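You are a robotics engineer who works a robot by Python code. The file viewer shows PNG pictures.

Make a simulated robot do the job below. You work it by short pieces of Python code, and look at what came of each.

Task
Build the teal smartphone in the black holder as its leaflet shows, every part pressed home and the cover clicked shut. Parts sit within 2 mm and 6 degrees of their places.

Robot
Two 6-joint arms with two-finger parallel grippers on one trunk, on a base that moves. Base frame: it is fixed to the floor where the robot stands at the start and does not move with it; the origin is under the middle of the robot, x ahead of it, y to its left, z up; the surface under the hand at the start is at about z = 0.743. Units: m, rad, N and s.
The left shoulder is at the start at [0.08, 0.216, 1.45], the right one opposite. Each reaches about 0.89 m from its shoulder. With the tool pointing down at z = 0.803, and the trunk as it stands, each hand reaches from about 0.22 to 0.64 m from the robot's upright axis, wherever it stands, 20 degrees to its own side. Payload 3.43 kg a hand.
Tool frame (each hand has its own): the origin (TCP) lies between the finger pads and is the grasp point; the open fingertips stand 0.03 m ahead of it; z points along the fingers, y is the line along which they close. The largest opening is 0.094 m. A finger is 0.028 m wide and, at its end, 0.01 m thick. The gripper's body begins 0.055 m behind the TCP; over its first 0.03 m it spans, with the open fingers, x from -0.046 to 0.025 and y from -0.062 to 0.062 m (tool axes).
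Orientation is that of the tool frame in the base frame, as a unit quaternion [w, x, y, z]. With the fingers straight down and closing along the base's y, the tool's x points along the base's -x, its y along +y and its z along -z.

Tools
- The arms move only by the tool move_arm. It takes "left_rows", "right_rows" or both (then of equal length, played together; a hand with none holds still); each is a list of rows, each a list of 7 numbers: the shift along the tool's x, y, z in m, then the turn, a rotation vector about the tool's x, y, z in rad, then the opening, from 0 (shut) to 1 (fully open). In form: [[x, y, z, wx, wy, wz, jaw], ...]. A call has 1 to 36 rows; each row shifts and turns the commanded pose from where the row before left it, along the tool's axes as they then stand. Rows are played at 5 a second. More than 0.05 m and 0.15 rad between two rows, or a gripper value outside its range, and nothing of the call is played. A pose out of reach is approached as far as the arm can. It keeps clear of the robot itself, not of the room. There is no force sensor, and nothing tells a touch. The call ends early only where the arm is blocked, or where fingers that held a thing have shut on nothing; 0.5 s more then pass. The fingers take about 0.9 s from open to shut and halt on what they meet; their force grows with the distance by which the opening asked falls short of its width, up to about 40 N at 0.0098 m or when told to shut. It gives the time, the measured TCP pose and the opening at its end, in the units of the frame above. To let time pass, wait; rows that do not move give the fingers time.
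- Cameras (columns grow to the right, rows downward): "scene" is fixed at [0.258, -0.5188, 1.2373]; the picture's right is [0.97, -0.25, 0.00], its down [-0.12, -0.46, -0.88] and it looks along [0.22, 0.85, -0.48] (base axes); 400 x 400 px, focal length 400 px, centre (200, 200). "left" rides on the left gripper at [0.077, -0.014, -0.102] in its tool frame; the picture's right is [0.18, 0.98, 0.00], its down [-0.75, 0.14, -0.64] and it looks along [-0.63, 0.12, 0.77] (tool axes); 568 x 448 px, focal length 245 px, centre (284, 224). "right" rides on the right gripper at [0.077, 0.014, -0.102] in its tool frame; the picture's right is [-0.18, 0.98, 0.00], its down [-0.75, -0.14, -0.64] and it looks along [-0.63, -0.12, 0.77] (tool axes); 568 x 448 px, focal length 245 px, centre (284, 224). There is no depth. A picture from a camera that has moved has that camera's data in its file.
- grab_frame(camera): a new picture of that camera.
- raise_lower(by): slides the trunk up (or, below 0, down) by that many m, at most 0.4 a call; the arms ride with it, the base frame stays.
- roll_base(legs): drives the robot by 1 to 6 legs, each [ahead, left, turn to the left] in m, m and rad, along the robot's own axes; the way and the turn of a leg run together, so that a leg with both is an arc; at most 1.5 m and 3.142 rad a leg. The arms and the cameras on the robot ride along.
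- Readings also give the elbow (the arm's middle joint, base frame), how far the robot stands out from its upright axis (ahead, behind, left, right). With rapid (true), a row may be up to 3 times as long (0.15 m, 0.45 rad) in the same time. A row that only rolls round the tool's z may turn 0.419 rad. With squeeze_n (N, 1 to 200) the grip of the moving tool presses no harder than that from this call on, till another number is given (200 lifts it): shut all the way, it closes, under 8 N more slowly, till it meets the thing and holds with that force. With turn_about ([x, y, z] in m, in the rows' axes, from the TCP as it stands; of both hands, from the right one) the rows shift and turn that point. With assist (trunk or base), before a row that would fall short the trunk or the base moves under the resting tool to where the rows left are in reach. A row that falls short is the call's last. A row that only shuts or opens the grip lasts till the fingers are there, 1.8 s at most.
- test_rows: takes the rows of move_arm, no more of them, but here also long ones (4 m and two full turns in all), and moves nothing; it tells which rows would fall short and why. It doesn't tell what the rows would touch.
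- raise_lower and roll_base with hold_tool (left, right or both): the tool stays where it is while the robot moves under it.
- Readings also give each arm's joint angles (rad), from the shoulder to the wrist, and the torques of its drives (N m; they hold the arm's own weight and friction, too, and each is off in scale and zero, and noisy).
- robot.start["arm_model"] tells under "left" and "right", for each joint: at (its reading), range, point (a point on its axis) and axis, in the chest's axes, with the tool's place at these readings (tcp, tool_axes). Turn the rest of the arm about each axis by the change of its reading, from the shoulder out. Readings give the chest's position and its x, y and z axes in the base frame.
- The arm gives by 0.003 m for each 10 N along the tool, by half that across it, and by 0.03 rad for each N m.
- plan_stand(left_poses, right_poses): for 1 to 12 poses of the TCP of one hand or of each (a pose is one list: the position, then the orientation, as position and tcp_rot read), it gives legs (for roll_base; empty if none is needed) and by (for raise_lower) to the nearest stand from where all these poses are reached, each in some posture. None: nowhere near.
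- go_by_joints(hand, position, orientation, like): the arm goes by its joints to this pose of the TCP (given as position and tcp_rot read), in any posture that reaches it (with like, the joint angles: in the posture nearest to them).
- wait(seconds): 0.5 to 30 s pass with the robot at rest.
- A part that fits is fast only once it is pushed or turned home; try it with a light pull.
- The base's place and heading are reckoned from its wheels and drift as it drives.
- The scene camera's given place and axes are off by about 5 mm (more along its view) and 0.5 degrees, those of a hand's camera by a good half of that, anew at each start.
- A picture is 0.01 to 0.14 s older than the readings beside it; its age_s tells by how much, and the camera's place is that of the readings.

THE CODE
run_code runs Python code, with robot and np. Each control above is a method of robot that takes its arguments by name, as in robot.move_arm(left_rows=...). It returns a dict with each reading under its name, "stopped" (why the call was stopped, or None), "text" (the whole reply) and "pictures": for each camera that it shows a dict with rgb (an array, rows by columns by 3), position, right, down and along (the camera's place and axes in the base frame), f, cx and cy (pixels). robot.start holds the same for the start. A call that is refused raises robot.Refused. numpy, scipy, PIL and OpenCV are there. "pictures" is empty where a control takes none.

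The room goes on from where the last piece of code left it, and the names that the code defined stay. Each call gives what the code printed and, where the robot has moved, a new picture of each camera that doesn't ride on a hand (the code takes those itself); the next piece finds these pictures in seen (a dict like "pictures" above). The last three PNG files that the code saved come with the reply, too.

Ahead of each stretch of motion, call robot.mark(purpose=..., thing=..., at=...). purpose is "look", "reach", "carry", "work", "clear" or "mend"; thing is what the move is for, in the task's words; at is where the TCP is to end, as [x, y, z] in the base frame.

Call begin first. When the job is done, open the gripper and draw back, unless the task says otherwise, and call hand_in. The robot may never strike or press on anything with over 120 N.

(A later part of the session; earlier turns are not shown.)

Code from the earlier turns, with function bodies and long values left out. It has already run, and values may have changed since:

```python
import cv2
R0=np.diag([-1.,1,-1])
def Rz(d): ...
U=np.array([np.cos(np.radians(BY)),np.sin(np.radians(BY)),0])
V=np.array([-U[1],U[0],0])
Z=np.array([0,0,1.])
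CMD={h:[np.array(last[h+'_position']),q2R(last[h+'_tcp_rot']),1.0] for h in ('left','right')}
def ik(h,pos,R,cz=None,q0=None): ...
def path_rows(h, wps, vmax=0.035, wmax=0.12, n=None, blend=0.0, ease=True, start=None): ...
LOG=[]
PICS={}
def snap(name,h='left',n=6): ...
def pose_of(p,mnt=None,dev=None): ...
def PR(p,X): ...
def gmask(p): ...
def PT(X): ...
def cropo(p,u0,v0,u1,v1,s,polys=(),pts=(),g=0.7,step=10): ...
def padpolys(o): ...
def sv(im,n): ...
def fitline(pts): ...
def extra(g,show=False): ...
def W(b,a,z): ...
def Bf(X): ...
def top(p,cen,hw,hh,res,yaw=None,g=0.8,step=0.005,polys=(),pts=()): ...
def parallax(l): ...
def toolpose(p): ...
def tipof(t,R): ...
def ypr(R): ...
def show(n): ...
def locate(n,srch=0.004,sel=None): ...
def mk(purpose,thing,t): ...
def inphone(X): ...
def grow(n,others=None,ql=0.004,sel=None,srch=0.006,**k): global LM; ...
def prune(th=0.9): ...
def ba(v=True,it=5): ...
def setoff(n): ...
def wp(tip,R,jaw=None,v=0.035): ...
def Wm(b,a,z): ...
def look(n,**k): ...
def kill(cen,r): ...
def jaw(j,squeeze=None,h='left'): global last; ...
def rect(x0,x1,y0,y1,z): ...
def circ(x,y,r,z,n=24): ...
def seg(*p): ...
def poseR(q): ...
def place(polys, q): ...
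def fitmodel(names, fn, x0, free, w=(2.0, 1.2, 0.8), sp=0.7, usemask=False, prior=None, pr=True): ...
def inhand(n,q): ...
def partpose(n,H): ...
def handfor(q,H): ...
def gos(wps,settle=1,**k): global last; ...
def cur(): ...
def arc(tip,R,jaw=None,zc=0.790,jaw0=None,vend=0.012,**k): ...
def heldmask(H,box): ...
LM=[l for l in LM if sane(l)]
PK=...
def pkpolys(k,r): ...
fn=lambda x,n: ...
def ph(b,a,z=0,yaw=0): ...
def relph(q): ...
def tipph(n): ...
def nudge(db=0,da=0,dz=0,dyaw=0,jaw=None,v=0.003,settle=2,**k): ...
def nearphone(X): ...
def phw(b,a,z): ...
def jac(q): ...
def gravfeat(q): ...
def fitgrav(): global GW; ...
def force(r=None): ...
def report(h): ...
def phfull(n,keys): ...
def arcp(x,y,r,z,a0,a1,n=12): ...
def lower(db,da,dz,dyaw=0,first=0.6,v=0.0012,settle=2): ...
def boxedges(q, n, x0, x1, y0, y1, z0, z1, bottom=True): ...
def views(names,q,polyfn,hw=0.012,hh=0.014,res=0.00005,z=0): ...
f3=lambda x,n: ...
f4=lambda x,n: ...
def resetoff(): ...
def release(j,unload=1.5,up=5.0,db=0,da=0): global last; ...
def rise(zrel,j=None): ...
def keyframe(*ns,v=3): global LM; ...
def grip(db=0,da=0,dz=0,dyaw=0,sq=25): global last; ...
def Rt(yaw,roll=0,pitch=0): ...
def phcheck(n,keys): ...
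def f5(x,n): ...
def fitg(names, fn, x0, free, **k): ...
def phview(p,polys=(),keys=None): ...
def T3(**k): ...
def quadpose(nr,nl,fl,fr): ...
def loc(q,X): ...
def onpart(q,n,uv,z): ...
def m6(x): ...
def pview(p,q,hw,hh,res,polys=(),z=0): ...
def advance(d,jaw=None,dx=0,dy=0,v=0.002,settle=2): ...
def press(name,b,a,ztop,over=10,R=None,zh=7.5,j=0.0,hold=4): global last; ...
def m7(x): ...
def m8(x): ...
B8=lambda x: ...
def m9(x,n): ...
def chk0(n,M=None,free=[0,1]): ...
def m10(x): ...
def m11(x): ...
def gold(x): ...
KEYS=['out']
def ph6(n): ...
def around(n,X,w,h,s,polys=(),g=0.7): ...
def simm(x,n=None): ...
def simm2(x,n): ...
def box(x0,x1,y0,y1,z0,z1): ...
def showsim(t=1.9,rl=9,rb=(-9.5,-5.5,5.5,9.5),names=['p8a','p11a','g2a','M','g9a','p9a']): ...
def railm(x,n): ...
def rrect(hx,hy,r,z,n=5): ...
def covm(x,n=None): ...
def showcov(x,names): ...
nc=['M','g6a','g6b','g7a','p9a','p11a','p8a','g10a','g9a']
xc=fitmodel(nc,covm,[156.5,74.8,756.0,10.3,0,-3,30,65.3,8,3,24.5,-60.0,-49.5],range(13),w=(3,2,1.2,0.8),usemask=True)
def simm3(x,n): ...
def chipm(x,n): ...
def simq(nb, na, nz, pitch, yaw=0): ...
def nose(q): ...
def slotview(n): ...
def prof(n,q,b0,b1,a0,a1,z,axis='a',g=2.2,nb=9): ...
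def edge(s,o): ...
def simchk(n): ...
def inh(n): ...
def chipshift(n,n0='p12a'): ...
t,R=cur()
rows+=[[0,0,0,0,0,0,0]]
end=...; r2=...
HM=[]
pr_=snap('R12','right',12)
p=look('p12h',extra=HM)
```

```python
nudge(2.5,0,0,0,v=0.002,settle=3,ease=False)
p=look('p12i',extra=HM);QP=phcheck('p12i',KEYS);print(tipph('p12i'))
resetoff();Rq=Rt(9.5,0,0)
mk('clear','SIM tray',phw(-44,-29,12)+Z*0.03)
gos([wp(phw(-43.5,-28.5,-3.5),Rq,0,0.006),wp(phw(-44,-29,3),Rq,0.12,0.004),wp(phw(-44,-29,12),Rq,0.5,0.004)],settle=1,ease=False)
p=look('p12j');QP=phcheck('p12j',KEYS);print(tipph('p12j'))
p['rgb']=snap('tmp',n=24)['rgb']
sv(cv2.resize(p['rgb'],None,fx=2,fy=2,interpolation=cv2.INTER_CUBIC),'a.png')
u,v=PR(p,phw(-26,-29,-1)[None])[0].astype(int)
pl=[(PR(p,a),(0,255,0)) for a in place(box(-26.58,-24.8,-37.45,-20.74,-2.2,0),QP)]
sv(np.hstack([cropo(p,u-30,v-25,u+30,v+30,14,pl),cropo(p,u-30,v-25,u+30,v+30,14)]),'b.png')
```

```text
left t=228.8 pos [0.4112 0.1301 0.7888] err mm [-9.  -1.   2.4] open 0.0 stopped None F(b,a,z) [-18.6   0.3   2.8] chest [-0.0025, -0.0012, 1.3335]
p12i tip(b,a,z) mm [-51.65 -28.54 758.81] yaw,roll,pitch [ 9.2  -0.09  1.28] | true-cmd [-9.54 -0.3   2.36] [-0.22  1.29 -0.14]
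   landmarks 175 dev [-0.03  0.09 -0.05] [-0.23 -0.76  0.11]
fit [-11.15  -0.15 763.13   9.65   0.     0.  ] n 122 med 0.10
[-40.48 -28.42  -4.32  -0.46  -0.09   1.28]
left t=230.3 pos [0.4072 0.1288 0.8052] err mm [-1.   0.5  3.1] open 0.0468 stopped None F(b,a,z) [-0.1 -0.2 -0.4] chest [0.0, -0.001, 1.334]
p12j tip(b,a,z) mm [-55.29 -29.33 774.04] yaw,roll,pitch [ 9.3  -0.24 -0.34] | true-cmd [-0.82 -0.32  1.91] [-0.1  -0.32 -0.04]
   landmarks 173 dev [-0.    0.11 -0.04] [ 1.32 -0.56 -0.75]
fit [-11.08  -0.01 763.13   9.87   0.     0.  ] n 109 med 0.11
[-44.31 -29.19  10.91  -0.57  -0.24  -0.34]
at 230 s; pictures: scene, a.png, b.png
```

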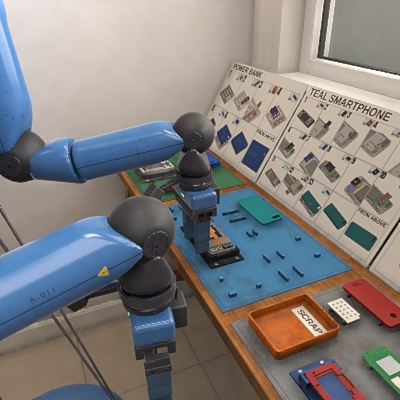

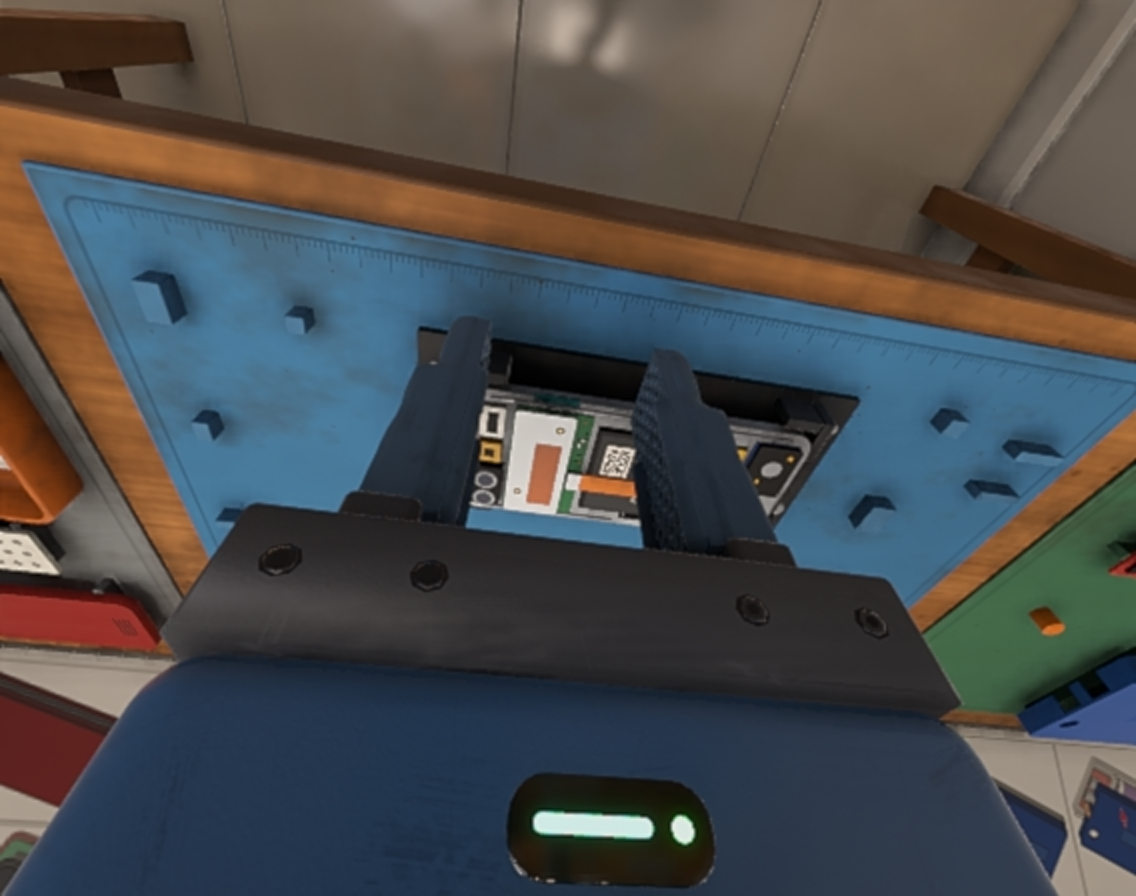

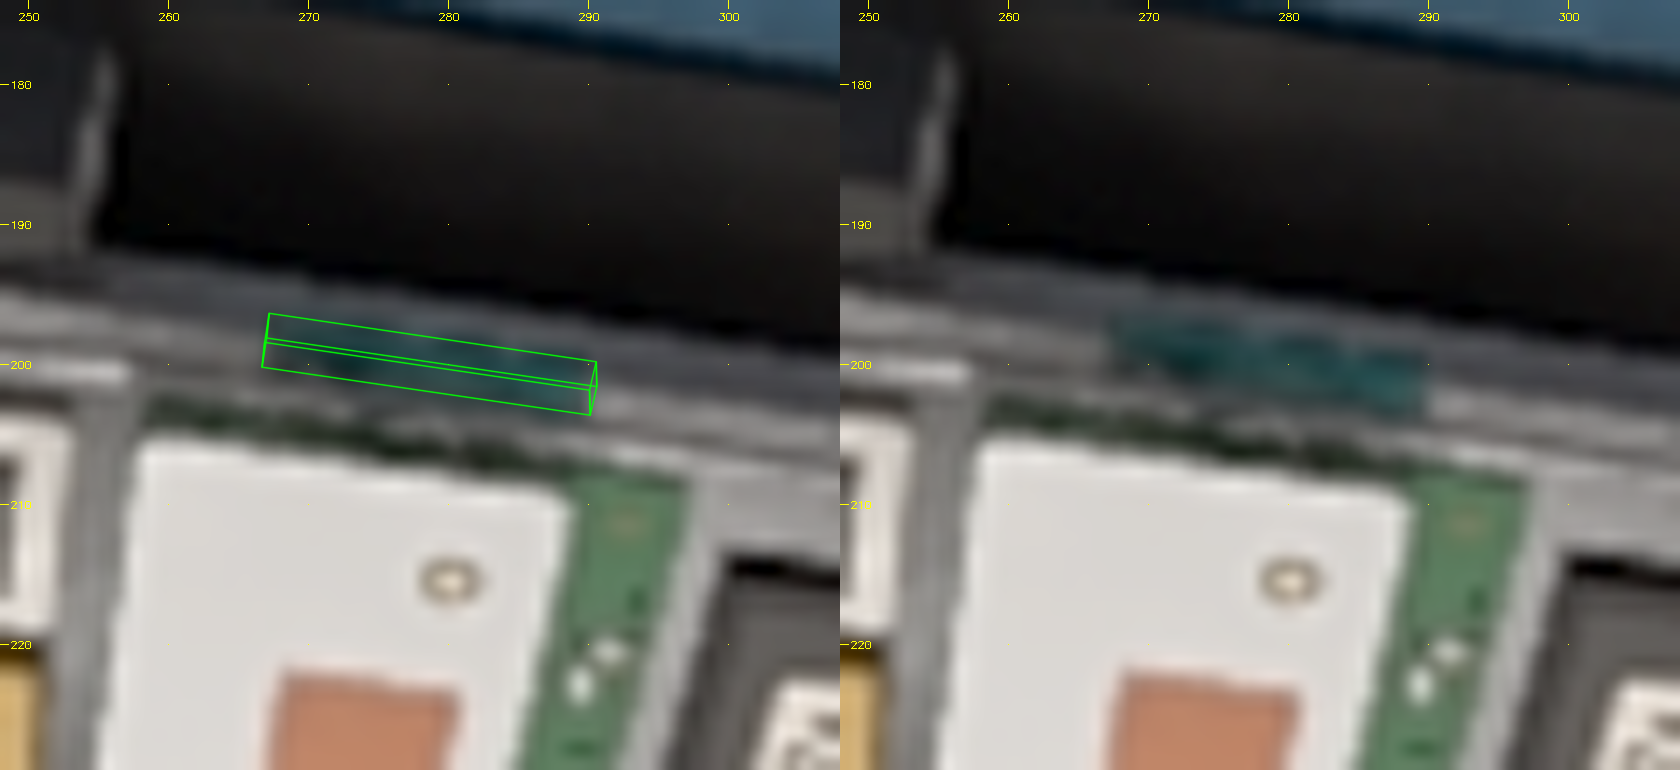

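```python
s,o=prof('p12j',QP,-33,-23,-31,-21,0,'b',g=1.0);s2,o2=prof('p12j',QP,-19,-10,-31,-21,0,'b',g=1.0)
for k in range(0,len(s),8): print('%.1f'%s[k],(o[k]*255).round(0),(o2[k]*255).round(0))
for n in PICS:
    if n[:2] in('p2','g2'):
        r=PICS[n]['read']
        try: print(n,'t %.1f'%r['t'],tipph(n),'open',r['left_opening'])
        except Exception as e: print(n,e)
```

```text
-31.0 [2. 2. 4.] [2. 2. 3.]
-30.6 [10. 11. 13.] [ 9.  9. 11.]
-30.2 [23. 24. 27.] [21. 21. 24.]
-29.8 [37. 38. 42.] [34. 35. 38.]
-29.4 [45. 47. 51.] [43. 43. 47.]
-29.0 [44. 49. 53.] [44. 45. 49.]
-28.6 [37. 46. 49.] [42. 43. 47.]
-28.2 [28. 41. 44.] [40. 40. 43.]
-27.8 [21. 38. 40.] [38. 38. 41.]
-27.4 [17. 39. 41.] [42. 41. 44.]
-27.0 [16. 40. 42.] [53. 52. 54.]
-26.6 [16. 41. 42.] [72. 71. 71.]
-26.2 [17. 41. 41.] [91. 89. 89.]
-25.8 [19. 40. 40.] [102. 100.  99.]
-25.4 [21. 39. 39.] [104. 101. 100.]
-25.0 [23. 37. 37.] [96. 94. 92.]
-24.6 [28. 38. 38.] [83. 80. 78.]
-24.2 [37. 43. 43.] [76. 72. 71.]
-23.8 [46. 49. 49.] [85. 82. 80.]
-23.4 [54. 56. 55.] [110. 107. 105.]
-23.0 [59. 60. 59.] [132. 129. 127.]
-22.6 [57. 59. 56.] [133. 131. 128.]
-22.2 [47. 49. 45.] [117. 117. 113.]
-21.8 [32. 36. 30.] [ 99. 101.  95.]
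-21.4 [20. 25. 19.] [90. 95. 87.]
g2a t 11.9 [156.77 -36.86   4.38  41.5   -0.12   0.22] open 0.0222
g2b t 13.0 [157.15 -36.9  -17.35  41.44   0.09  -0.23] open 0.019
g2c t 14.3 [157.17 -36.89 -18.54  41.44   0.09  -0.19] open 0.0112
p2a t 17.1 [ 15.31 -50.68   9.59   0.12   0.07  -0.09] open 0.0112
p2b t 18.4 [ 14.09 -50.33   4.19  -0.38   0.08  -0.18] open 0.0112
p2c t 19.7 [ 14.13 -50.95   3.48  -0.33   0.41  -0.28] open 0.0112
p2d t 20.6 [ 12.74 -50.51   4.33  -0.37   0.09  -0.03] open 0.0112
p2e t 21.3 [ 14.61 -51.77   4.91  -0.36   0.08  -0.07] open 0.0112
p2f t 22.0 [ 13.86 -51.24   4.59  -0.35   0.08  -0.08] open 0.0112
p2g t 22.8 [ 14.06 -51.33   4.34  -0.35   0.08  -0.07] open 0.0159
p2h t 24.9 [ 12.51 -52.49   5.67  -0.37   0.07  -0.09] open 0.0
p2i t 26.4 [ 12.7  -52.35   5.56  -0.36   0.    -0.22] open 0.0
p2j t 28.1 [ -0.94 -50.8    3.11  -0.35   0.06   0.05] open 0.0174
p2k t 28.9 [ -0.97 -50.3    2.01  -0.35   0.07   0.12] open 0.0115
p2l t 30.2 [ -0.89 -51.11   4.74  -0.35   0.07   0.09] open 0.0118
p2m t 31.5 [ -0.4  -51.26   8.46  -0.36   0.08   0.1 ] open 0.0105
p2n t 33.2 [ -1.15 -50.88   3.48  -0.36   0.08   0.1 ] open 0.0105
p2o t 34.4 [ -1.02 -50.93   1.83  -0.36   0.03  -0.  ] open 0.0105
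p2p t 36.7 [ -0.69 -51.2    1.34  -0.29   0.01  -0.38] open 0.0105
p2q t 38.0 [ -0.7  -51.04   1.88  -0.34   0.22   0.14] open 0.0116
p2r t 39.3 [ -1.37 -50.71   2.94  -0.34   0.23   0.16] open 0.0117
p2s t 40.8 [ -0.83 -50.88   5.43  -0.34   0.22   0.17] open 0.0106
p2t t 42.3 [ -1.32 -50.68   1.9   -0.34   0.2    0.11] open 0.0106
p2u t 44.8 [ -0.91 -51.07   1.23  -0.38   0.09  -0.43] open 0.0106
p2v t 46.8 [ -0.76 -50.92   0.53  -0.38   0.22   0.07] open 0.0165
at 230 s; pictures: none, as the robot has not moved
```

```python
for h,e,r in LOG:
    if h!='left': continue
    tp=tipof(e[0],e[1]);q=relph(np.r_[Bf(tp)*1000,ypr(e[1])]);F=force(r)
    if (24<r['t']<50) or np.linalg.norm(F)>6:
        nm=[n for n in PICS if abs(PICS[n].get('read',{}).get('t',-1)-r['t'])<0.01 and n[0] in 'pg']
        print('t %.1f'%r['t'],'cmd',q.round(1),'jaw %.2f'%e[2],'open',r['left_opening'],'F',F,nm[:1],tipph(nm[0])[:3] if nm else '')
print([r['text'] for h,e,r in LOG if abs(r['t']-39.3)<0.2][0][:1500])
```

```text
t 19.7 cmd [ 15.9 -49.6  -2.4  -0.5   0.    0. ] jaw 0.00 open 0.0112 F [0.8 2.9 8.1] ['p2c'] [ 14.13 -50.95   3.48]
t 24.9 cmd [ 15.9 -50.6   1.7  -0.5   0.    0. ] jaw 0.00 open 0.0 F [-0.6  1.9  6.4] ['p2h'] [ 12.51 -52.49   5.67]
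t 26.4 cmd [ 15.9 -50.6  -5.3  -0.5   0.    0. ] jaw 0.00 open 0.0 F [-3.1 -0.1 16.6] ['p2i'] [ 12.7  -52.35   5.56]
t 28.1 cmd [  2.  -49.7   0.3  -0.5   0.    0. ] jaw 0.18 open 0.0174 F [-0.  -0.6 -0.1] ['p2j'] [ -0.94 -50.8    3.11]
t 30.2 cmd [  2.  -49.7   2.3  -0.5   0.    0. ] jaw 0.00 open 0.0118 F [-0.7 -0.1  0.4] ['p2l'] [ -0.89 -51.11   4.74]
t 31.5 cmd [  2.  -49.7   7.3  -0.5   0.    0. ] jaw 0.00 open 0.0105 F [-0.2  0.1  0.2] ['p2m'] [ -0.4  -51.26   8.46]
t 33.2 cmd [  1.5 -49.3   1.5  -0.5   0.    0. ] jaw 0.00 open 0.0105 F [-0.6  0.2  0.3] ['p2n'] [ -1.15 -50.88   3.48]
t 34.4 cmd [  1.5 -49.3  -1.7  -0.5   0.    0. ] jaw 0.00 open 0.0105 F [-0.1  0.4  4.3] ['p2o'] [ -1.02 -50.93   1.83]
t 36.7 cmd [  1.5 -49.3 -12.7  -0.5   0.    0. ] jaw 0.00 open 0.0105 F [-3.4  3.7 25.4] ['p2p'] [ -0.69 -51.2    1.34]
t 38.0 cmd [  1.5 -49.3  -1.7  -0.5   0.    0. ] jaw 0.00 open 0.0116 F [-0.4  0.4  3.2] ['p2q'] [ -0.7  -51.04   1.88]
t 39.3 cmd [  1.5 -49.3   1.1  -0.5   0.    0. ] jaw 0.00 open 0.0117 F [-0.2  0.  -0. ] ['p2r'] [ -1.37 -50.71   2.94]
t 40.8 cmd [  1.5 -49.3   4.1  -0.5   0.    0. ] jaw 0.00 open 0.0106 F [ 0.6 -0.2 -0.9] ['p2s'] [ -0.83 -50.88   5.43]
t 42.3 cmd [  1.  -49.2  -0.9  -0.5   0.    0. ] jaw 0.00 open 0.0106 F [0.1 0.1 2.2] ['p2t'] [ -1.32 -50.68   1.9 ]
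t 44.8 cmd [  1.  -49.2 -14.9  -0.5   0.    0. ] jaw 0.00 open 0.0106 F [-2.   3.9 29.1] ['p2u'] [ -0.91 -51.07   1.23]
t 45.8 cmd [  1.  -49.2  -2.4  -0.5   0.    0. ] jaw 0.00 open 0.0106 F [0.4 0.3 3.1] [] 
t 48.7 cmd [ -39.4 -119.9  -10.4   -0.4   -0.1   -0. ] jaw 0.17 open 0.0165 F [ 0.4  0.  -0.2] ['g3a'] [ -40.95 -120.62   -8.22]
t 59.2 cmd [ -9.4 -49.7  -9.6  -0.3  -0.1  -0. ] jaw 0.00 open 0.0 F [-0.6  2.4 23. ] ['p3e'] [-11.47 -50.87   3.08]
t 73.1 cmd [-24.8 -49.   -9.6  -0.3  -0.1   2.5] jaw 0.00 open 0.0 F [-2.7  2.5 21.1] ['p4d'] [-26.87 -49.09   2.82]
t 86.9 cmd [15.9 54.7 -9.7 -0.4 -0.1  0.6] jaw 0.00 open 0.0 F [-1.   0.7 17.8] ['p5e'] [14.19 53.29  1.89]
t 144.6 cmd [  5.   17.4 -10.5  89.6   0.    0. ] jaw 0.00 open 0.0003 F [-2.8  2.4 21.2] ['p8e'] [ 3.26 16.66  2.45]
t 165.2 cmd [ -6.8  70.2  -4.9 -90.5   0.   11.9] jaw 0.00 open 0.0001 F [-2.7  2.8 19.8] ['p9f'] [-9.13 70.38  6.56]
t 200.5 cmd [  8.1  16.1 -10.  -90.4  -0.1  -0.1] jaw 0.00 open 0.0003 F [-0.   1.1 19.8] ['p11e'] [ 7.65 15.84  3.8 ]
t 227.7 cmd [-33.6 -28.1  -6.7  -0.5  -0.1  -0. ] jaw 0.00 open 0.0 F [-14.3   1.    2.1] ['p12h'] [-40.74 -28.42  -4.38]
t 228.8 cmd [-31.1 -28.1  -6.7  -0.5  -0.1  -0. ] jaw 0.00 open 0.0 F [-18.6   0.3   2.8] ['p12i'] [-40.66 -28.41  -4.32]
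t: 39.3
left_position: [0.4535, 0.1146, 0.7966]
left_tcp_rot: [-0.002, -0.083, 0.997, 0.001]
left_opening: 0.0117
left_joint angles: [-0.265, 0.087, 0.0, 1.553, -0.003, -1.644, 0.433]
left_joint torques: [0.3, 11.44, 0.26, 5.87, -0.02, 0.0, -0.02]
left_elbow: [0.147, 0.198, 1.0169]
right_position: [0.2813, -0.1506, 0.8367]
right_tcp_rot: [0.0, 0.0, 1.0, -0.001]
right_opening: 0.0938
right_joint angles: [-0.316, -0.405, 0.0, 2.14, 0.0, -1.735, 0.316]
right_joint torques: [-1.25, 0.84, 0.2, 6.65, 0.42, -0.24, -0.14]
right_elbow: [-0.0251, -0.2527, 1.0261]
left joints allow a turn about the tool's z of: [3.316, -2.443]
trunk travel left (down, up): [-0.706, 0.134]
robot x, y, heading: [-0.0007, 0.0027, -0.003]
stands out: [0.502, 0.332, 0.304, 0.311]
chest position: [0.0006, 0.0005, 1.3734]
chest axes: [[1.0, 0.0, -0.0001], [0.0, 1.0, 0.0], [0.0001, 0.0, 1.0]]
at 230 s; pictures: none, as the robot has not moved
```

```python
for n in PICS:
    if n[0] in 'pg' and 'read' in PICS[n] and n[:2] not in ('p2','g2') and n[:3] not in('p12','g12'):
        r=PICS[n]['read']
        if n[0]=='p': print(n,'t %.1f'%r['t'],tipph(n),'open',r['left_opening'],'F',force(r))
p=PICS['p2i'];
ims=[]
for n in ['p2j','p2k','p2l','p2o','p2p','p2q','p2r','p2t','p2u','p2v']:
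    i=top(PICS[n],phw(16.7,-50.7,5.4),0.012,0.016,0.00007,yaw=QP[3]);cv2.putText(i,n,(30,40),0,0.7,(255,0,0),2);ims.append(i)
sv(np.vstack([np.hstack(ims[:5]),np.hstack(ims[5:])]),'a.png')
```

```text
p3a t 51.9 [-10.14 -49.62   7.36  -0.38  -0.12   0.18] open 0.008 F [-0.6  0.1  0.3]
p3b t 53.2 [-10.04 -50.63   4.51   0.16  -0.1    0.2 ] open 0.008 F [-0.8 -0.2  0.4]
p3c t 54.6 [ -9.26 -49.86   1.59   0.13  -0.18   0.1 ] open 0.008 F [-0.2 -0.1  3.4]
p3d t 56.6 [ -9.02 -49.96   6.01   0.12  -0.18   0.16] open 0.0158 F [ 0.1 -0.2 -0.9]
p3e t 59.2 [-11.47 -50.87   3.08  -0.15  -0.13  -0.61] open 0.0 F [-0.6  2.4 23. ]
p4a t 66.7 [-28.14 -50.93   6.55   0.04  -0.14  -0.04] open 0.0077 F [ 0.1 -0.4  0.2]
p4b t 68.2 [-27.78 -50.83   1.96   0.07  -0.11  -0.11] open 0.0077 F [0.3 0.2 1.1]
p4c t 70.2 [-28.62 -50.45   5.32   0.07  -0.09  -0.07] open 0.0161 F [ 0.1 -0.  -0.1]
p4d t 73.1 [-26.87 -49.09   2.82  -0.15   0.03   1.98] open 0.0 F [-2.7  2.5 21.1]
p5a t 80.5 [20.14 56.55  3.99 -0.31 -0.13  0.01] open 0.0098 F [ 0.5  0.  -0.8]
p5b t 81.4 [21.91 55.88  3.62 -0.32 -0.13  0.02] open 0.0098 F [ 0.3  0.1 -0.2]
p5c t 82.5 [21.9  55.9   1.92 -0.32 -0.11 -0.01] open 0.0098 F [0.2 0.2 2. ]
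p5d t 84.4 [23.13 55.42  4.67 -0.04 -0.1  -0.03] open 0.0159 F [ 0.5 -0.4 -0.1]
p5e t 86.9 [14.19 53.29  1.89 -0.39 -0.07 -0.02] open 0.0 F [-1.   0.7 17.8]
p6a t 97.9 [  1.73 -24.17   6.58 -90.01  -0.06   1.08] open 0.0505 F [ 0.5 -0.3 -0.7]
p6b t 98.8 [  3.44 -24.73   5.81 -90.01  -0.05   1.09] open 0.0505 F [ 0.1 -0.1 -0.5]
p6c t 100.3 [  3.   -24.38   2.99 -90.    -0.05   1.08] open 0.0505 F [ 0.5 -0.2 -0.2]
p6d t 102.7 [  2.64 -25.18   5.65 -90.48  -0.01   1.09] open 0.0558 F [-0.  -0.  -0.5]
p6e t 108.4 [  1.39 -26.79   2.55 -89.9    0.72   0.22] open 0.0002 F [-2.4  2.3 19.2]
p7a t 118.9 [-8.02 56.06  6.12  0.11 -0.13 -0.07] open 0.0176 F [-0.6 -0.3  0.3]
p7b t 119.8 [-8.45 55.24  4.37  0.09 -0.14 -0.08] open 0.0176 F [ 0.3 -0.4 -0.6]
p7c t 121.1 [-9.26 55.86  1.9   0.1  -0.13 -0.06] open 0.0176 F [-0.2  0.3  0.2]
p7d t 123.2 [-10.03  56.28   7.09   0.1   -0.12  -0.03] open 0.0234 F [ 0.2  0.6 -0. ]
p7e t 126.6 [14.06 55.81  3.61  0.01  0.07 -0.23] open 0.0 F [-0.5  0.7 17.2]
p8a t 135.1 [ 3.34 17.51  6.7  90.13 -0.28  0.31] open 0.0413 F [ 0.6  0.2 -1. ]
p8b t 136.6 [ 3.15 17.94  1.96 90.08 -0.23  0.3 ] open 0.0413 F [0.1 0.4 0.8]
p8c t 139.0 [ 4.13 17.84  6.74 90.11 -0.05  0.19] open 0.0451 F [-0.2  0.1 -0.1]
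p8d t 143.7 [ 3.24 16.66  2.47 89.73 -0.04  0.05] open 0.0003 F [-2.1  1.6 13.3]
p8e t 144.6 [ 3.26 16.66  2.45 89.72 -0.1   0.05] open 0.0003 F [-2.8  2.4 21.2]
p9a t 155.4 [-10.76  62.     8.22 -90.37   0.12   5.77] open 0.0227 F [ 0.3  0.1 -0.9]
p9b t 156.5 [-10.88  61.21   7.7  -90.33   0.08   5.78] open 0.0227 F [-0.6  0.3  0.4]
p9c t 158.0 [-10.14  60.92   4.43 -90.32   0.12   5.79] open 0.0227 F [0.5 0.1 0.8]
p9d t 160.6 [-10.35  60.51   5.48 -90.32   0.15   5.81] open 0.0278 F [ 0.1 -0.1 -0.7]
p9e t 163.3 [ -9.16  70.64   7.21 -90.23   0.43  12.02] open 0.0001 F [-0.4  0.2  1.3]
p9f t 165.2 [ -9.13  70.38   6.56 -90.18   0.64  11.96] open 0.0001 F [-2.7  2.8 19.8]
p10a t 173.8 [  3.19 -28.46   7.3  -90.07   0.08  -0.19] open 0.0501 F [-0.6  0.2  0.1]
p10b t 175.4 [  1.9  -27.89   3.71 -90.07   0.06  -0.26] open 0.0501 F [ 0.6 -0.5  0.3]
p10c t 178.0 [  2.88 -28.42   7.1  -90.56   0.05  -0.24] open 0.0549 F [ 0.  -0.1 -0.3]
p10d t 183.5 [  0.69 -27.13   3.96 -90.55   0.53  -0.39] open 0.0001 F [-0.4  1.4 18.6]
p11a t 192.7 [  8.15  16.32   6.26 -90.59  -0.1   -0.29] open 0.0071 F [ 0.3  0.1 -1.1]
p11b t 194.2 [  8.32  15.86   2.72 -90.09   0.13   0.17] open 0.0071 F [-0.2 -0.2  0.7]
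p11c t 196.7 [  8.01  16.24   7.27 -90.09   0.1    0.14] open 0.019 F [ 0.  -0.2 -0.2]
p11d t 198.6 [  7.52  15.92   4.23 -90.05  -0.1   -0.28] open 0.0003 F [ 0.5 -0.1 -0.5]
p11e t 200.5 [  7.65  15.84   3.8  -90.04   0.29  -0.27] open 0.0003 F [-0.   1.1 19.8]
p11f t 203.3 [  6.39  15.83   3.25 -90.05  -0.1   -0.3 ] open 0.0191 F [ 0.5 -0.5  1. ]
p11g t 204.6 [  7.25  15.58   2.74 -90.04  -0.11  -0.22] open 0.0082 F [-0.3  0.2  0.9]
p11h t 205.3 [  7.53  16.47   3.28 -90.03  -0.13  -0.23] open 0.0082 F [-0.5 -0.1 -0.5]
at 230 s; pictures: a.png
```

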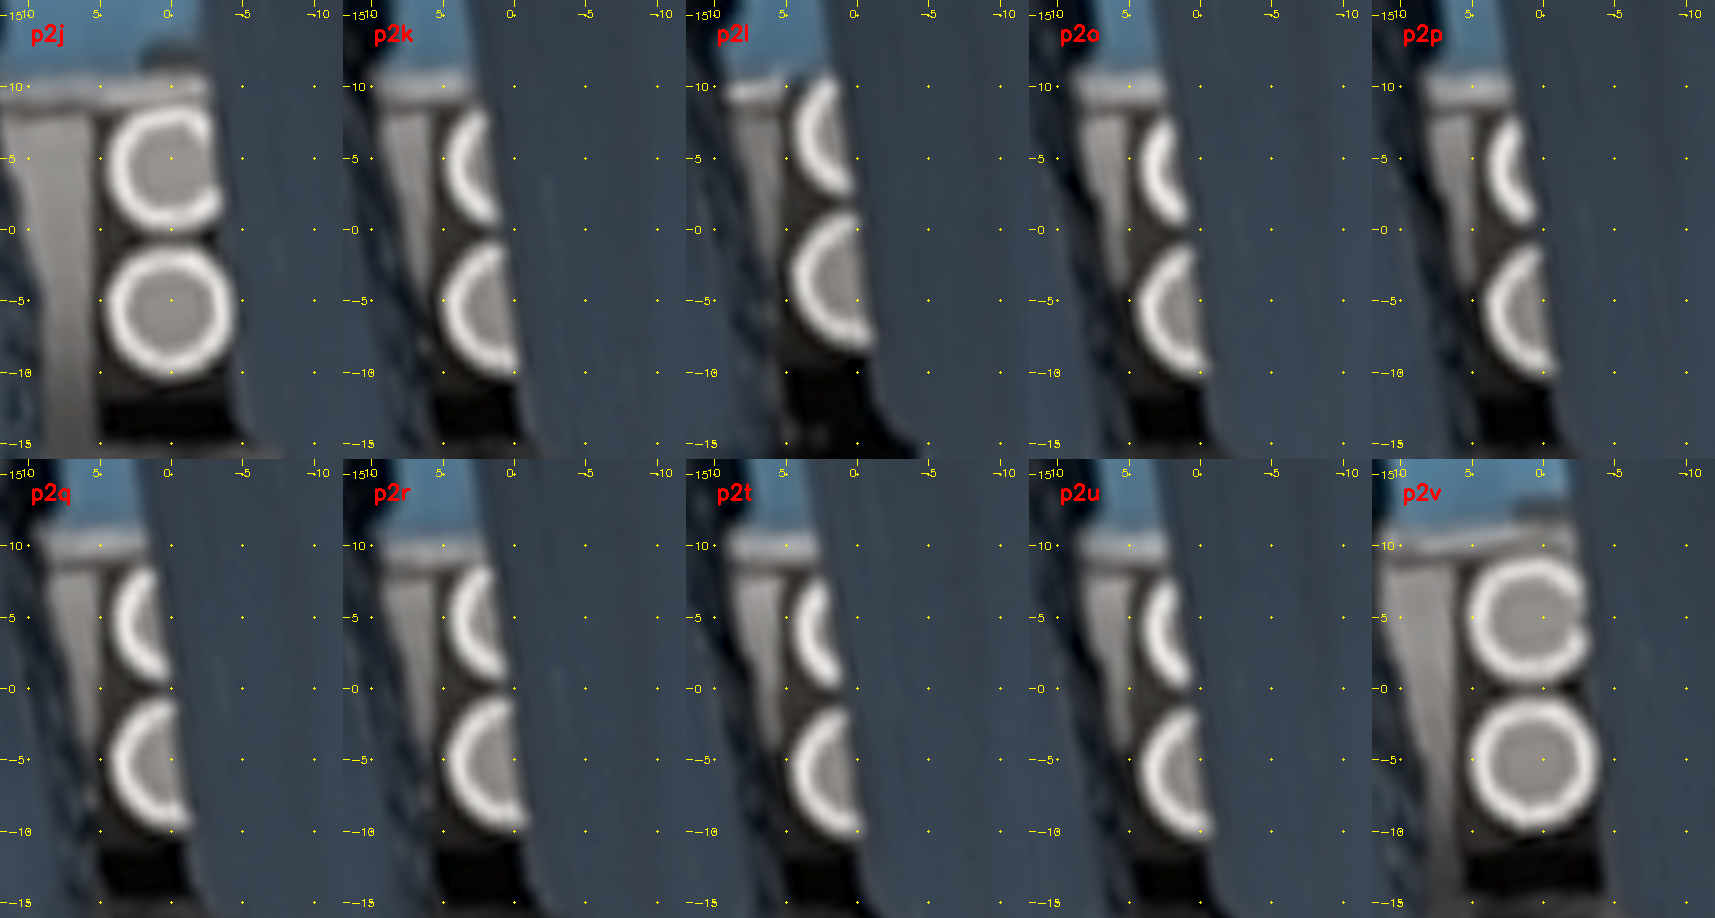

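```python
QPs=QP.copy();QPn={}
def lens(x,n): 
    q=QPn[n];c,s=np.cos(np.radians(x[3])),np.sin(np.radians(x[3]));out=[]
    for k in(-1,1):
        cx,cy=x[0]+k*x[4]*c,x[1]+k*x[4]*s;a=np.linspace(0,2*np.pi,25)
        out.append(np.c_[cx+x[5]*np.cos(a),cy+x[5]*np.sin(a),np.full(25,x[2])])
        out.append(np.c_[cx+x[6]*np.cos(a),cy+x[6]*np.sin(a),np.full(25,x[2])])
    return place(out,q)
good=[]
for n in PICS:
    if n[0] in 'pg' and 'dev' in PICS[n] and PICS[n]['read']['t']>46:
        p=PICS[n];uv=PR(p,np.array([phw(b,a,5.4) for b in(7,16,26) for a in(-56,-46)]))
        if (uv>3).all() and (uv[:,0]<565).all() and (uv[:,1]<440).all() and (gmask(p)[uv[:,1].astype(int),uv[:,0].astype(int)]>0).all(): good.append(n)
print(good)
for n in good:
    QP=np.array([-11.5,0.2,763.13,9.5,0,0])
    QPn[n]=fitmodel([n],lambda x,n:place(pkpolys('out',PK['out']),x),QP,[0,1,3],usemask=True,w=(1.5,1.0,0.7),pr=False)
    x=fitmodel([n],lens,[16.7,-50.7,5.4,0,5,3.05,4.2],[0,1,3,4,5,6],w=(1.2,0.8,0.6),pr=False);print(n,QPn[n][[0,1,3]].round(2),x.round(2),(Bf(pose_of(PICS[n])[0])*1000).round(0))
x=fitmodel(good,lens,[16.7,-50.7,5.4,0,5,3.05,4.2],range(7),w=(1.2,0.8,0.6))
QP=QPs
```

```text
['g4a', 'g4b', 'g4c', 'p5a', 'p5b', 'p5c', 'p5d', 'p5e', 'p6c', 'p7a', 'p7b', 'p7c', 'p7d', 'p7e', 'g8a', 'g8b', 'p8a', 'p8b', 'p8c', 'p8d', 'p8e', 'g9a', 'g9b']
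g4a [-11.02   0.24   9.7 ] [ 16.78 -50.91   5.4    0.89   5.11   3.01   4.7 ] [ -87. -176.  879.]
g4b [-11.05   0.06   9.73] [ 16.71 -50.93   5.4    0.24   5.05   2.98   4.71] [ -87. -176.  878.]
g4c [-11.06   0.05   9.73] [ 16.69 -50.93   5.4   -0.59   5.06   2.98   4.86] [ -88. -176.  877.]
p5a [-11.26   0.14   9.72] [ 16.68 -50.97   5.4    0.25   5.04   3.08   4.53] [-69.  43. 899.]
p5b [-11.25   0.13   9.75] [ 16.66 -51.02   5.4    0.23   5.06   3.09   4.68] [-67.  43. 898.]
p5c [-11.24   0.1    9.73] [ 16.69 -50.97   5.4    0.12   5.03   3.08   4.63] [-67.  43. 896.]
p5d [-11.25   0.13   9.7 ] [ 16.77 -50.92   5.4    0.5    5.02   3.07   4.52] [-66.  42. 899.]
p5e [-11.25   0.22   9.69] [ 16.63 -50.81   5.4    0.12   5.01   3.07   4.42] [-75.  40. 896.]
p6c [-11.38   0.49   9.74] [ 16.68 -51.05   5.4    0.45   5.     2.91   4.49] [-22.  51. 899.]
p7a [-11.29  -0.07   9.78] [ 16.51 -50.83   5.4    0.22   5.03   3.06   4.38] [-97.  42. 901.]
p7b [-11.29  -0.07   9.78] [ 16.48 -50.84   5.4    0.24   5.     3.04   4.39] [-98.  41. 899.]
p7c [-11.28  -0.08   9.8 ] [ 16.5  -50.88   5.4   -0.21   5.     3.03   4.39] [-99.  42. 896.]
p7d [-11.25   0.43   9.78] [ 16.34 -50.22   5.4    0.09   5.     3.04   4.38] [-99.  42. 902.]
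p7e [-11.34   0.52   9.73] [ 16.31 -50.17   5.4    0.21   4.99   3.06   4.4 ] [-76.  42. 898.]
g8a [-11.4    1.06   9.67] [ 16.31 -50.33   5.4    0.14   5.02   3.12   4.47] [  23. -150.  892.]
g8b [-11.22   0.93   9.52] [ 16.4  -50.24   5.4    0.13   5.03   3.13   4.37] [  24. -151.  885.]
p8a [-11.51   0.62   9.69] [ 16.37 -50.31   5.4   -0.07   5.01   3.04   4.31] [  6. -60. 902.]
p8b [-11.45   0.55   9.69] [ 16.4  -50.33   5.4    0.     5.02   3.06   4.31] [  6. -59. 897.]
p8c [-11.47   0.19   9.55] [ 16.45 -50.87   5.4   -0.45   5.03   3.     4.3 ] [  7. -60. 902.]
p8d [-11.5    0.13   9.54] [ 16.46 -50.88   5.4   -0.39   5.01   3.01   4.31] [  6. -61. 897.]
p8e [-11.49   0.13   9.53] [ 16.47 -50.88   5.4   -0.36   5.     3.02   4.31] [  5. -61. 897.]
g9a [-11.34   0.65   9.55] [ 16.36 -50.75   5.4   -0.46   5.02   3.14   4.29] [ -21. -168.  887.]
g9b [-11.34   0.65   9.51] [ 16.4  -50.78   5.4   -0.54   5.01   3.14   4.32] [ -21. -168.  883.]
fit [ 16.52 -50.85   5.47  -0.14   5.     3.04   4.36] n 1695 med 0.20
at 230 s; pictures: none, as the robot has not moved
```

```python
def rectm(x,n): 
    c,s=np.cos(np.radians(x[3])),np.sin(np.radians(x[3]));r=rect(-x[4],x[4],-x[5],x[5],0)
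    return place([r@np.array([[c,s,0],[-s,c,0],[0,0,1]])+x[:3]],QPn[n])
ims=[]
for n in ['p7c','p7d','p8b','p8c']:
    q=QPn[n];c=place([np.array([[3,-42,2.5]])],q)[0][0]
    i=top(PICS[n],c,0.022,0.032,0.0001,yaw=q[3]);cv2.putText(i,n,(30,40),0,0.7,(255,0,0),2);ims.append(i)
sv(np.hstack(ims),'a.png')
def ortho(n,b,a,z,hb,ha,res=0.1):
    bb=np.arange(-hb,hb+1e-6,res);aa=np.arange(-ha,ha+1e-6,res)
    P=np.stack(np.broadcast_arrays(b+bb[:,None],a+aa[None,:],z),-1).reshape(-1,3)
    uv=(PR(PICS[n],place([P],QPn[n])[0])-0.5).astype(np.float32).reshape(len(bb),len(aa),2)
    return cv2.remap(PICS[n]['rgb'].astype(np.float32).mean(2),uv[...,0],uv[...,1],cv2.INTER_CUBIC)
def shift(n0,n1,*r):
    A=ortho(n0,*r);B=ortho(n1,*r[:3],r[3]+1.5,r[4]+1.5);m=cv2.matchTemplate(B,A,cv2.TM_CCOEFF_NORMED);k=np.unravel_index(m.argmax(),m.shape);return (round((k[0]-15)*0.1,1),round((k[1]-15)*0.1,1),round(float(m.max()),2))
regs=dict(cam=(16.7,-50.7,5.4,9.5,4.6),fcam=(-0.77,-50.62,2.8,3.2,3.0),ear=(-14.55,-50.65,2.5,5.2,3.0),board=(3,-24,1.2,20,7))
for a,b in [('p5a','p5c'),('p5c','p5e'),('p7a','p7c'),('p7c','p7d'),('p7d','p7e'),('p8a','p8b'),('p8b','p8c'),('p8c','p8e')]:
    print(a,b,(QPn[b]-QPn[a])[[0,1,3]].round(2),{k:tuple(float(v) for v in shift(a,b,*r)) for k,r in regs.items()})
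```

```text
p5a p5c [ 0.02 -0.04  0.  ] {'cam': (0.0, 0.1, 0.98), 'fcam': (0.0, 0.0, 0.99), 'ear': (0.0, 0.0, 1.0), 'board': (0.0, 0.0, 0.99)}
p5c p5e [-0.01  0.12 -0.03] {'cam': (0.0, 0.1, 0.94), 'fcam': (0.0, 0.1, 0.99), 'ear': (0.0, 0.1, 0.99), 'board': (-0.1, 0.0, 0.98)}
p7a p7c [ 0.01 -0.01  0.02] {'cam': (0.0, 0.0, 0.98), 'fcam': (0.0, 0.0, 0.99), 'ear': (0.0, 0.0, 0.99), 'board': (0.0, 0.0, 0.99)}
p7c p7d [ 0.03  0.51 -0.02] {'cam': (-0.2, 0.7, 0.95), 'fcam': (-0.1, 0.2, 0.99), 'ear': (-0.1, 0.6, 0.99), 'board': (-0.1, 0.2, 0.99)}
p7d p7e [-0.09  0.09 -0.05] {'cam': (-0.1, 0.2, 0.77), 'fcam': (-0.1, 0.1, 0.99), 'ear': (0.0, 0.0, 0.99), 'board': (-0.2, 0.0, 0.99)}
p8a p8b [ 0.06 -0.07  0.  ] {'cam': (0.0, 0.0, 1.0), 'fcam': (0.0, 0.0, 0.99), 'ear': (0.0, 0.0, 1.0), 'board': (0.0, -0.1, 0.98)}
p8b p8c [-0.02 -0.36 -0.14] {'cam': (0.2, -0.5, 0.97), 'fcam': (0.0, -0.3, 0.99), 'ear': (-0.2, -0.1, 0.99), 'board': (-0.2, -0.1, 0.98)}
p8c p8e [-0.02 -0.06 -0.01] {'cam': (-0.1, 0.0, 0.96), 'fcam': (0.0, 0.0, 0.99), 'ear': (0.0, 0.0, 0.99), 'board': (0.1, 0.0, 0.99)}
at 230 s; pictures: a.png
```

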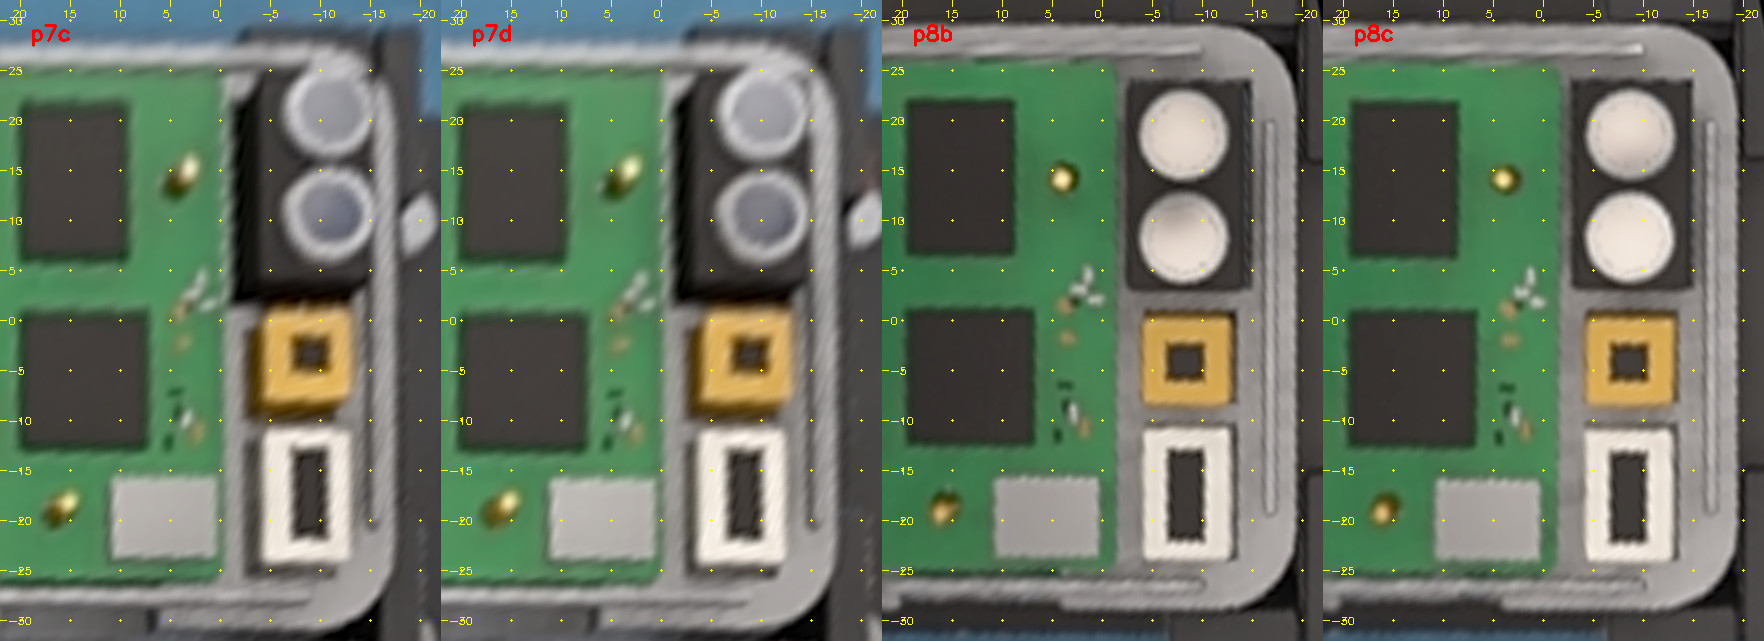

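```python
print('leaflet nearest b at heights',sorted([(int(Bf(l['X'])[2]*1000),int(Bf(l['X'])[0]*1000)) for l in LM if Bf(l['X'])[0]>0.2 and Bf(l['X'])[2]>0.75])[::25][:10])
QP12=QP.copy()
Mc=poseR(xc[:6]);Rc_=Mc@Rz(90)@R0
tip=Wm(*xc[:3])+Mc[:,2]*0.003
print(ypr(Rc_),ik('left',tip-0.03*Rc_[:,2],Rc_,1.334))
mk('reach','cover',Wm(*xc[:3])+Mc[:,2]*0.0255)
resetoff();arc(tip,Rc_,0.74,zc=0.786,settle=2)
p=look('g13a')
sv(cv2.resize(p['rgb'],None,fx=2.5,fy=2.5,interpolation=cv2.INTER_CUBIC),'a.png')
sv(pview(p,xc[:6],0.075,0.04,0.0001,covm(xc)),'b.png')
```

```text
leaflet nearest b at heights [(751, 237), (776, 252), (789, 259), (807, 269), (823, 277), (855, 297), (895, 322), (977, 393)]
[100.1844  -4.9437   0.0766] (array([ 0.09,  0.43,  0.  ,  1.17, -0.01, -1.51,  1.65]), np.float64(0.0), np.float64(0.49))
left t=234.4 pos [0.5959 0.2662 0.7885] err mm [-1.7  0.2  4.3] open 0.07 stopped None F(b,a,z) [-0.2 -0.2 -0.1] chest [0.0003, -0.0009, 1.334]
g13a tip(b,a,z) mm [156.8   74.85 757.84] yaw,roll,pitch [100.28  -5.16   0.39] | true-cmd [-1.2   0.    3.54] [-0.19 -0.22  0.26]
   landmarks 38 dev [-0.13  0.11 -0.06] [-0.14  0.15  0.02]
at 234 s; pictures: scene, a.png, b.png
```

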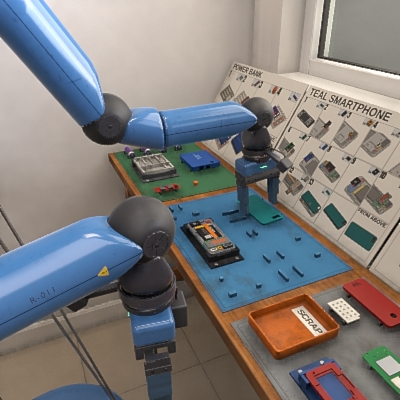

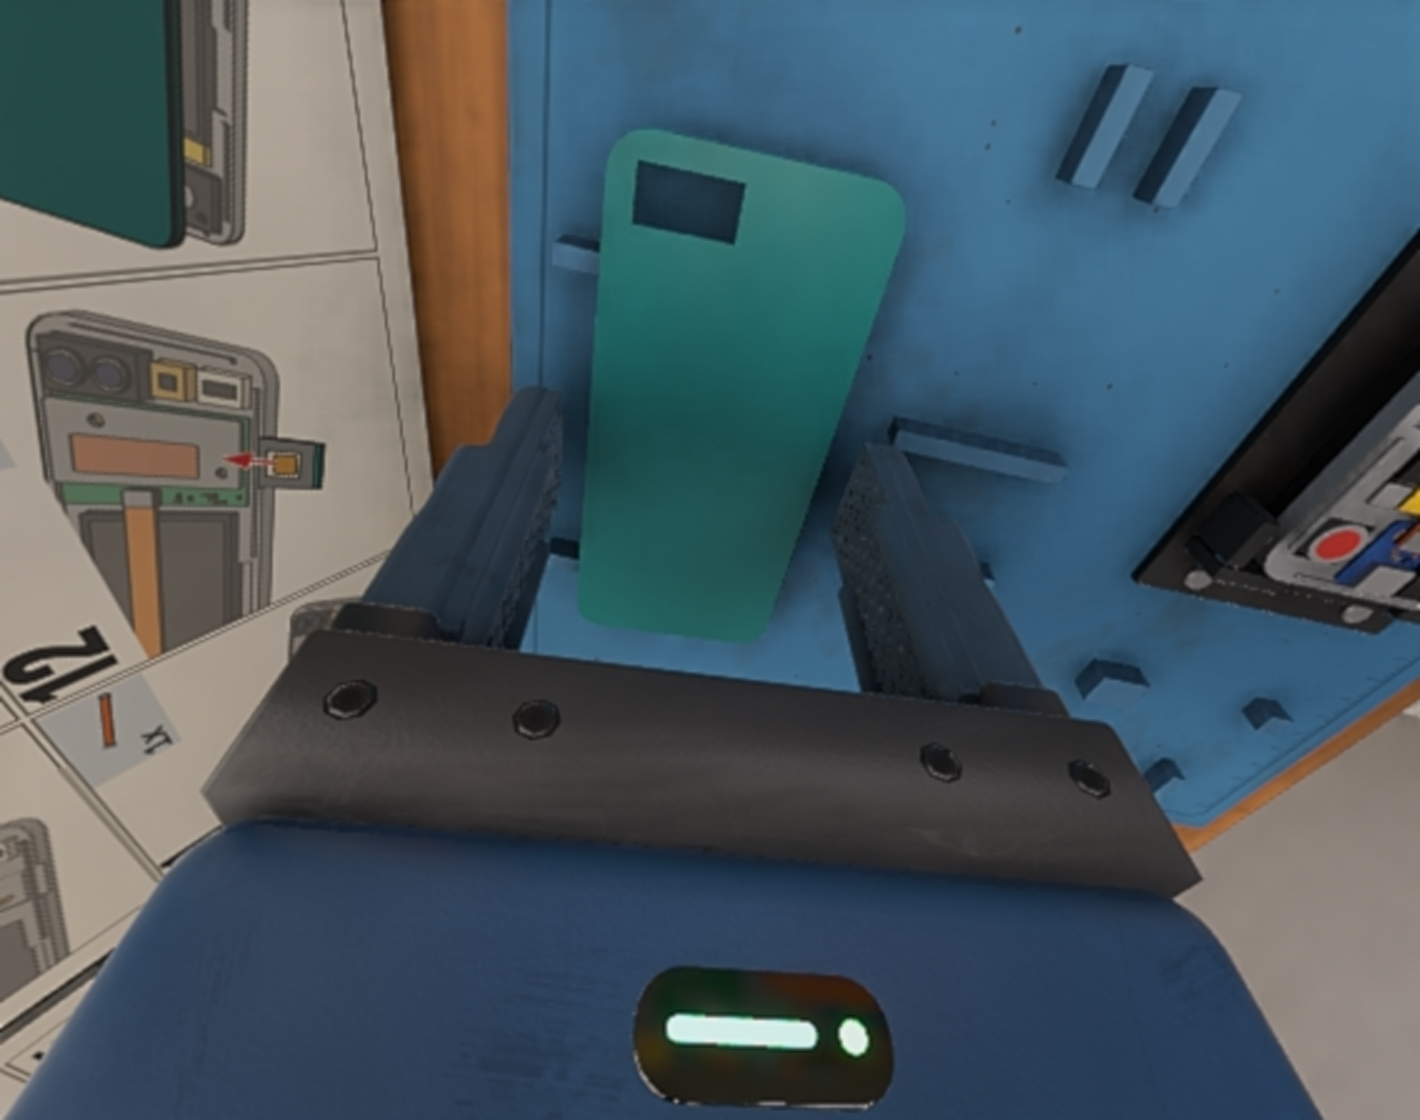

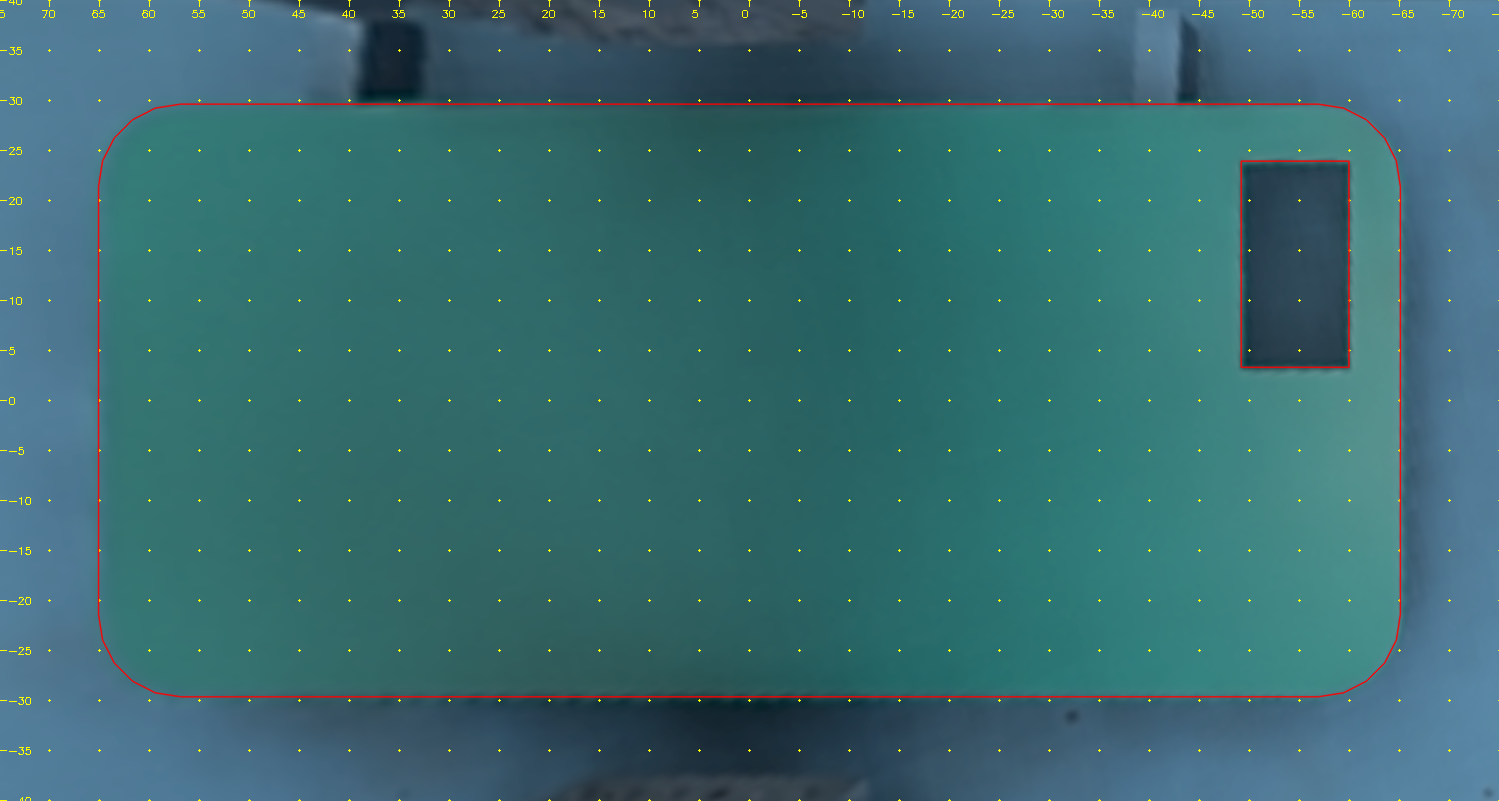

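```python
keyframe('g13a',v=1)
xc=fitmodel(nc+['g13a','g12a'],covm,xc,range(13),w=(1.2,0.8),usemask=True)
p=PICS['g13a'];t,R=toolpose(p);M=R@R0.T;tp=Wm(*xc[:3])-M[:,2]*0.0045
fp=[tp+(rect(-14,14,s*35,s*45,0)/1000)@M.T for s in(1,-1)]
fp=[np.c_[f[:,:2],np.full(5,0.7508)] for f in fp]
cen=Wm(110,75,750.8)
sv(np.hstack([top(PICS[n],cen,0.03,0.035,0.0001,polys=fp) for n in ['g12a','p8a','p11a']]),'a.png')
def side(x,n): return place([seg([-xc[6],-55,-x[0]],[-xc[6],55,-x[0]])],xc[:6])
print(fitmodel(['p9a','p11a','p8a','g9a'],side,[5.5],[0],w=(2,1.2,0.8),usemask=True))
```

```text
K [244.9029 284.0114 223.9535   0.       0.    ] +- [0.0198 0.0423 0.0441 0.     0.    ]
mount deg [ 0.16 -0.1   0.12] +- [0.03 0.04 0.03] mm [ 0.83 -1.1  -0.1 ] +- [0.12 0.23 0.37]
g13a 47 med px 0.16 [-0.05  0.06 -0.09] [-0.25  0.02 -0.03]
g13a tip(b,a,z) mm [156.82  74.9  757.88] yaw,roll,pitch [100.26  -5.21   0.32] | true-cmd [-1.18  0.05  3.58] [-0.11 -0.26  0.24]
fit [157.54  74.71 754.36  10.18  -0.08  -5.    29.61  65.11   8.24   3.27  23.9  -59.93 -49.17] n 3446 med 0.10
fit [4.38] n 401 med 0.16
[4.3778]
at 234 s; pictures: a.png
```

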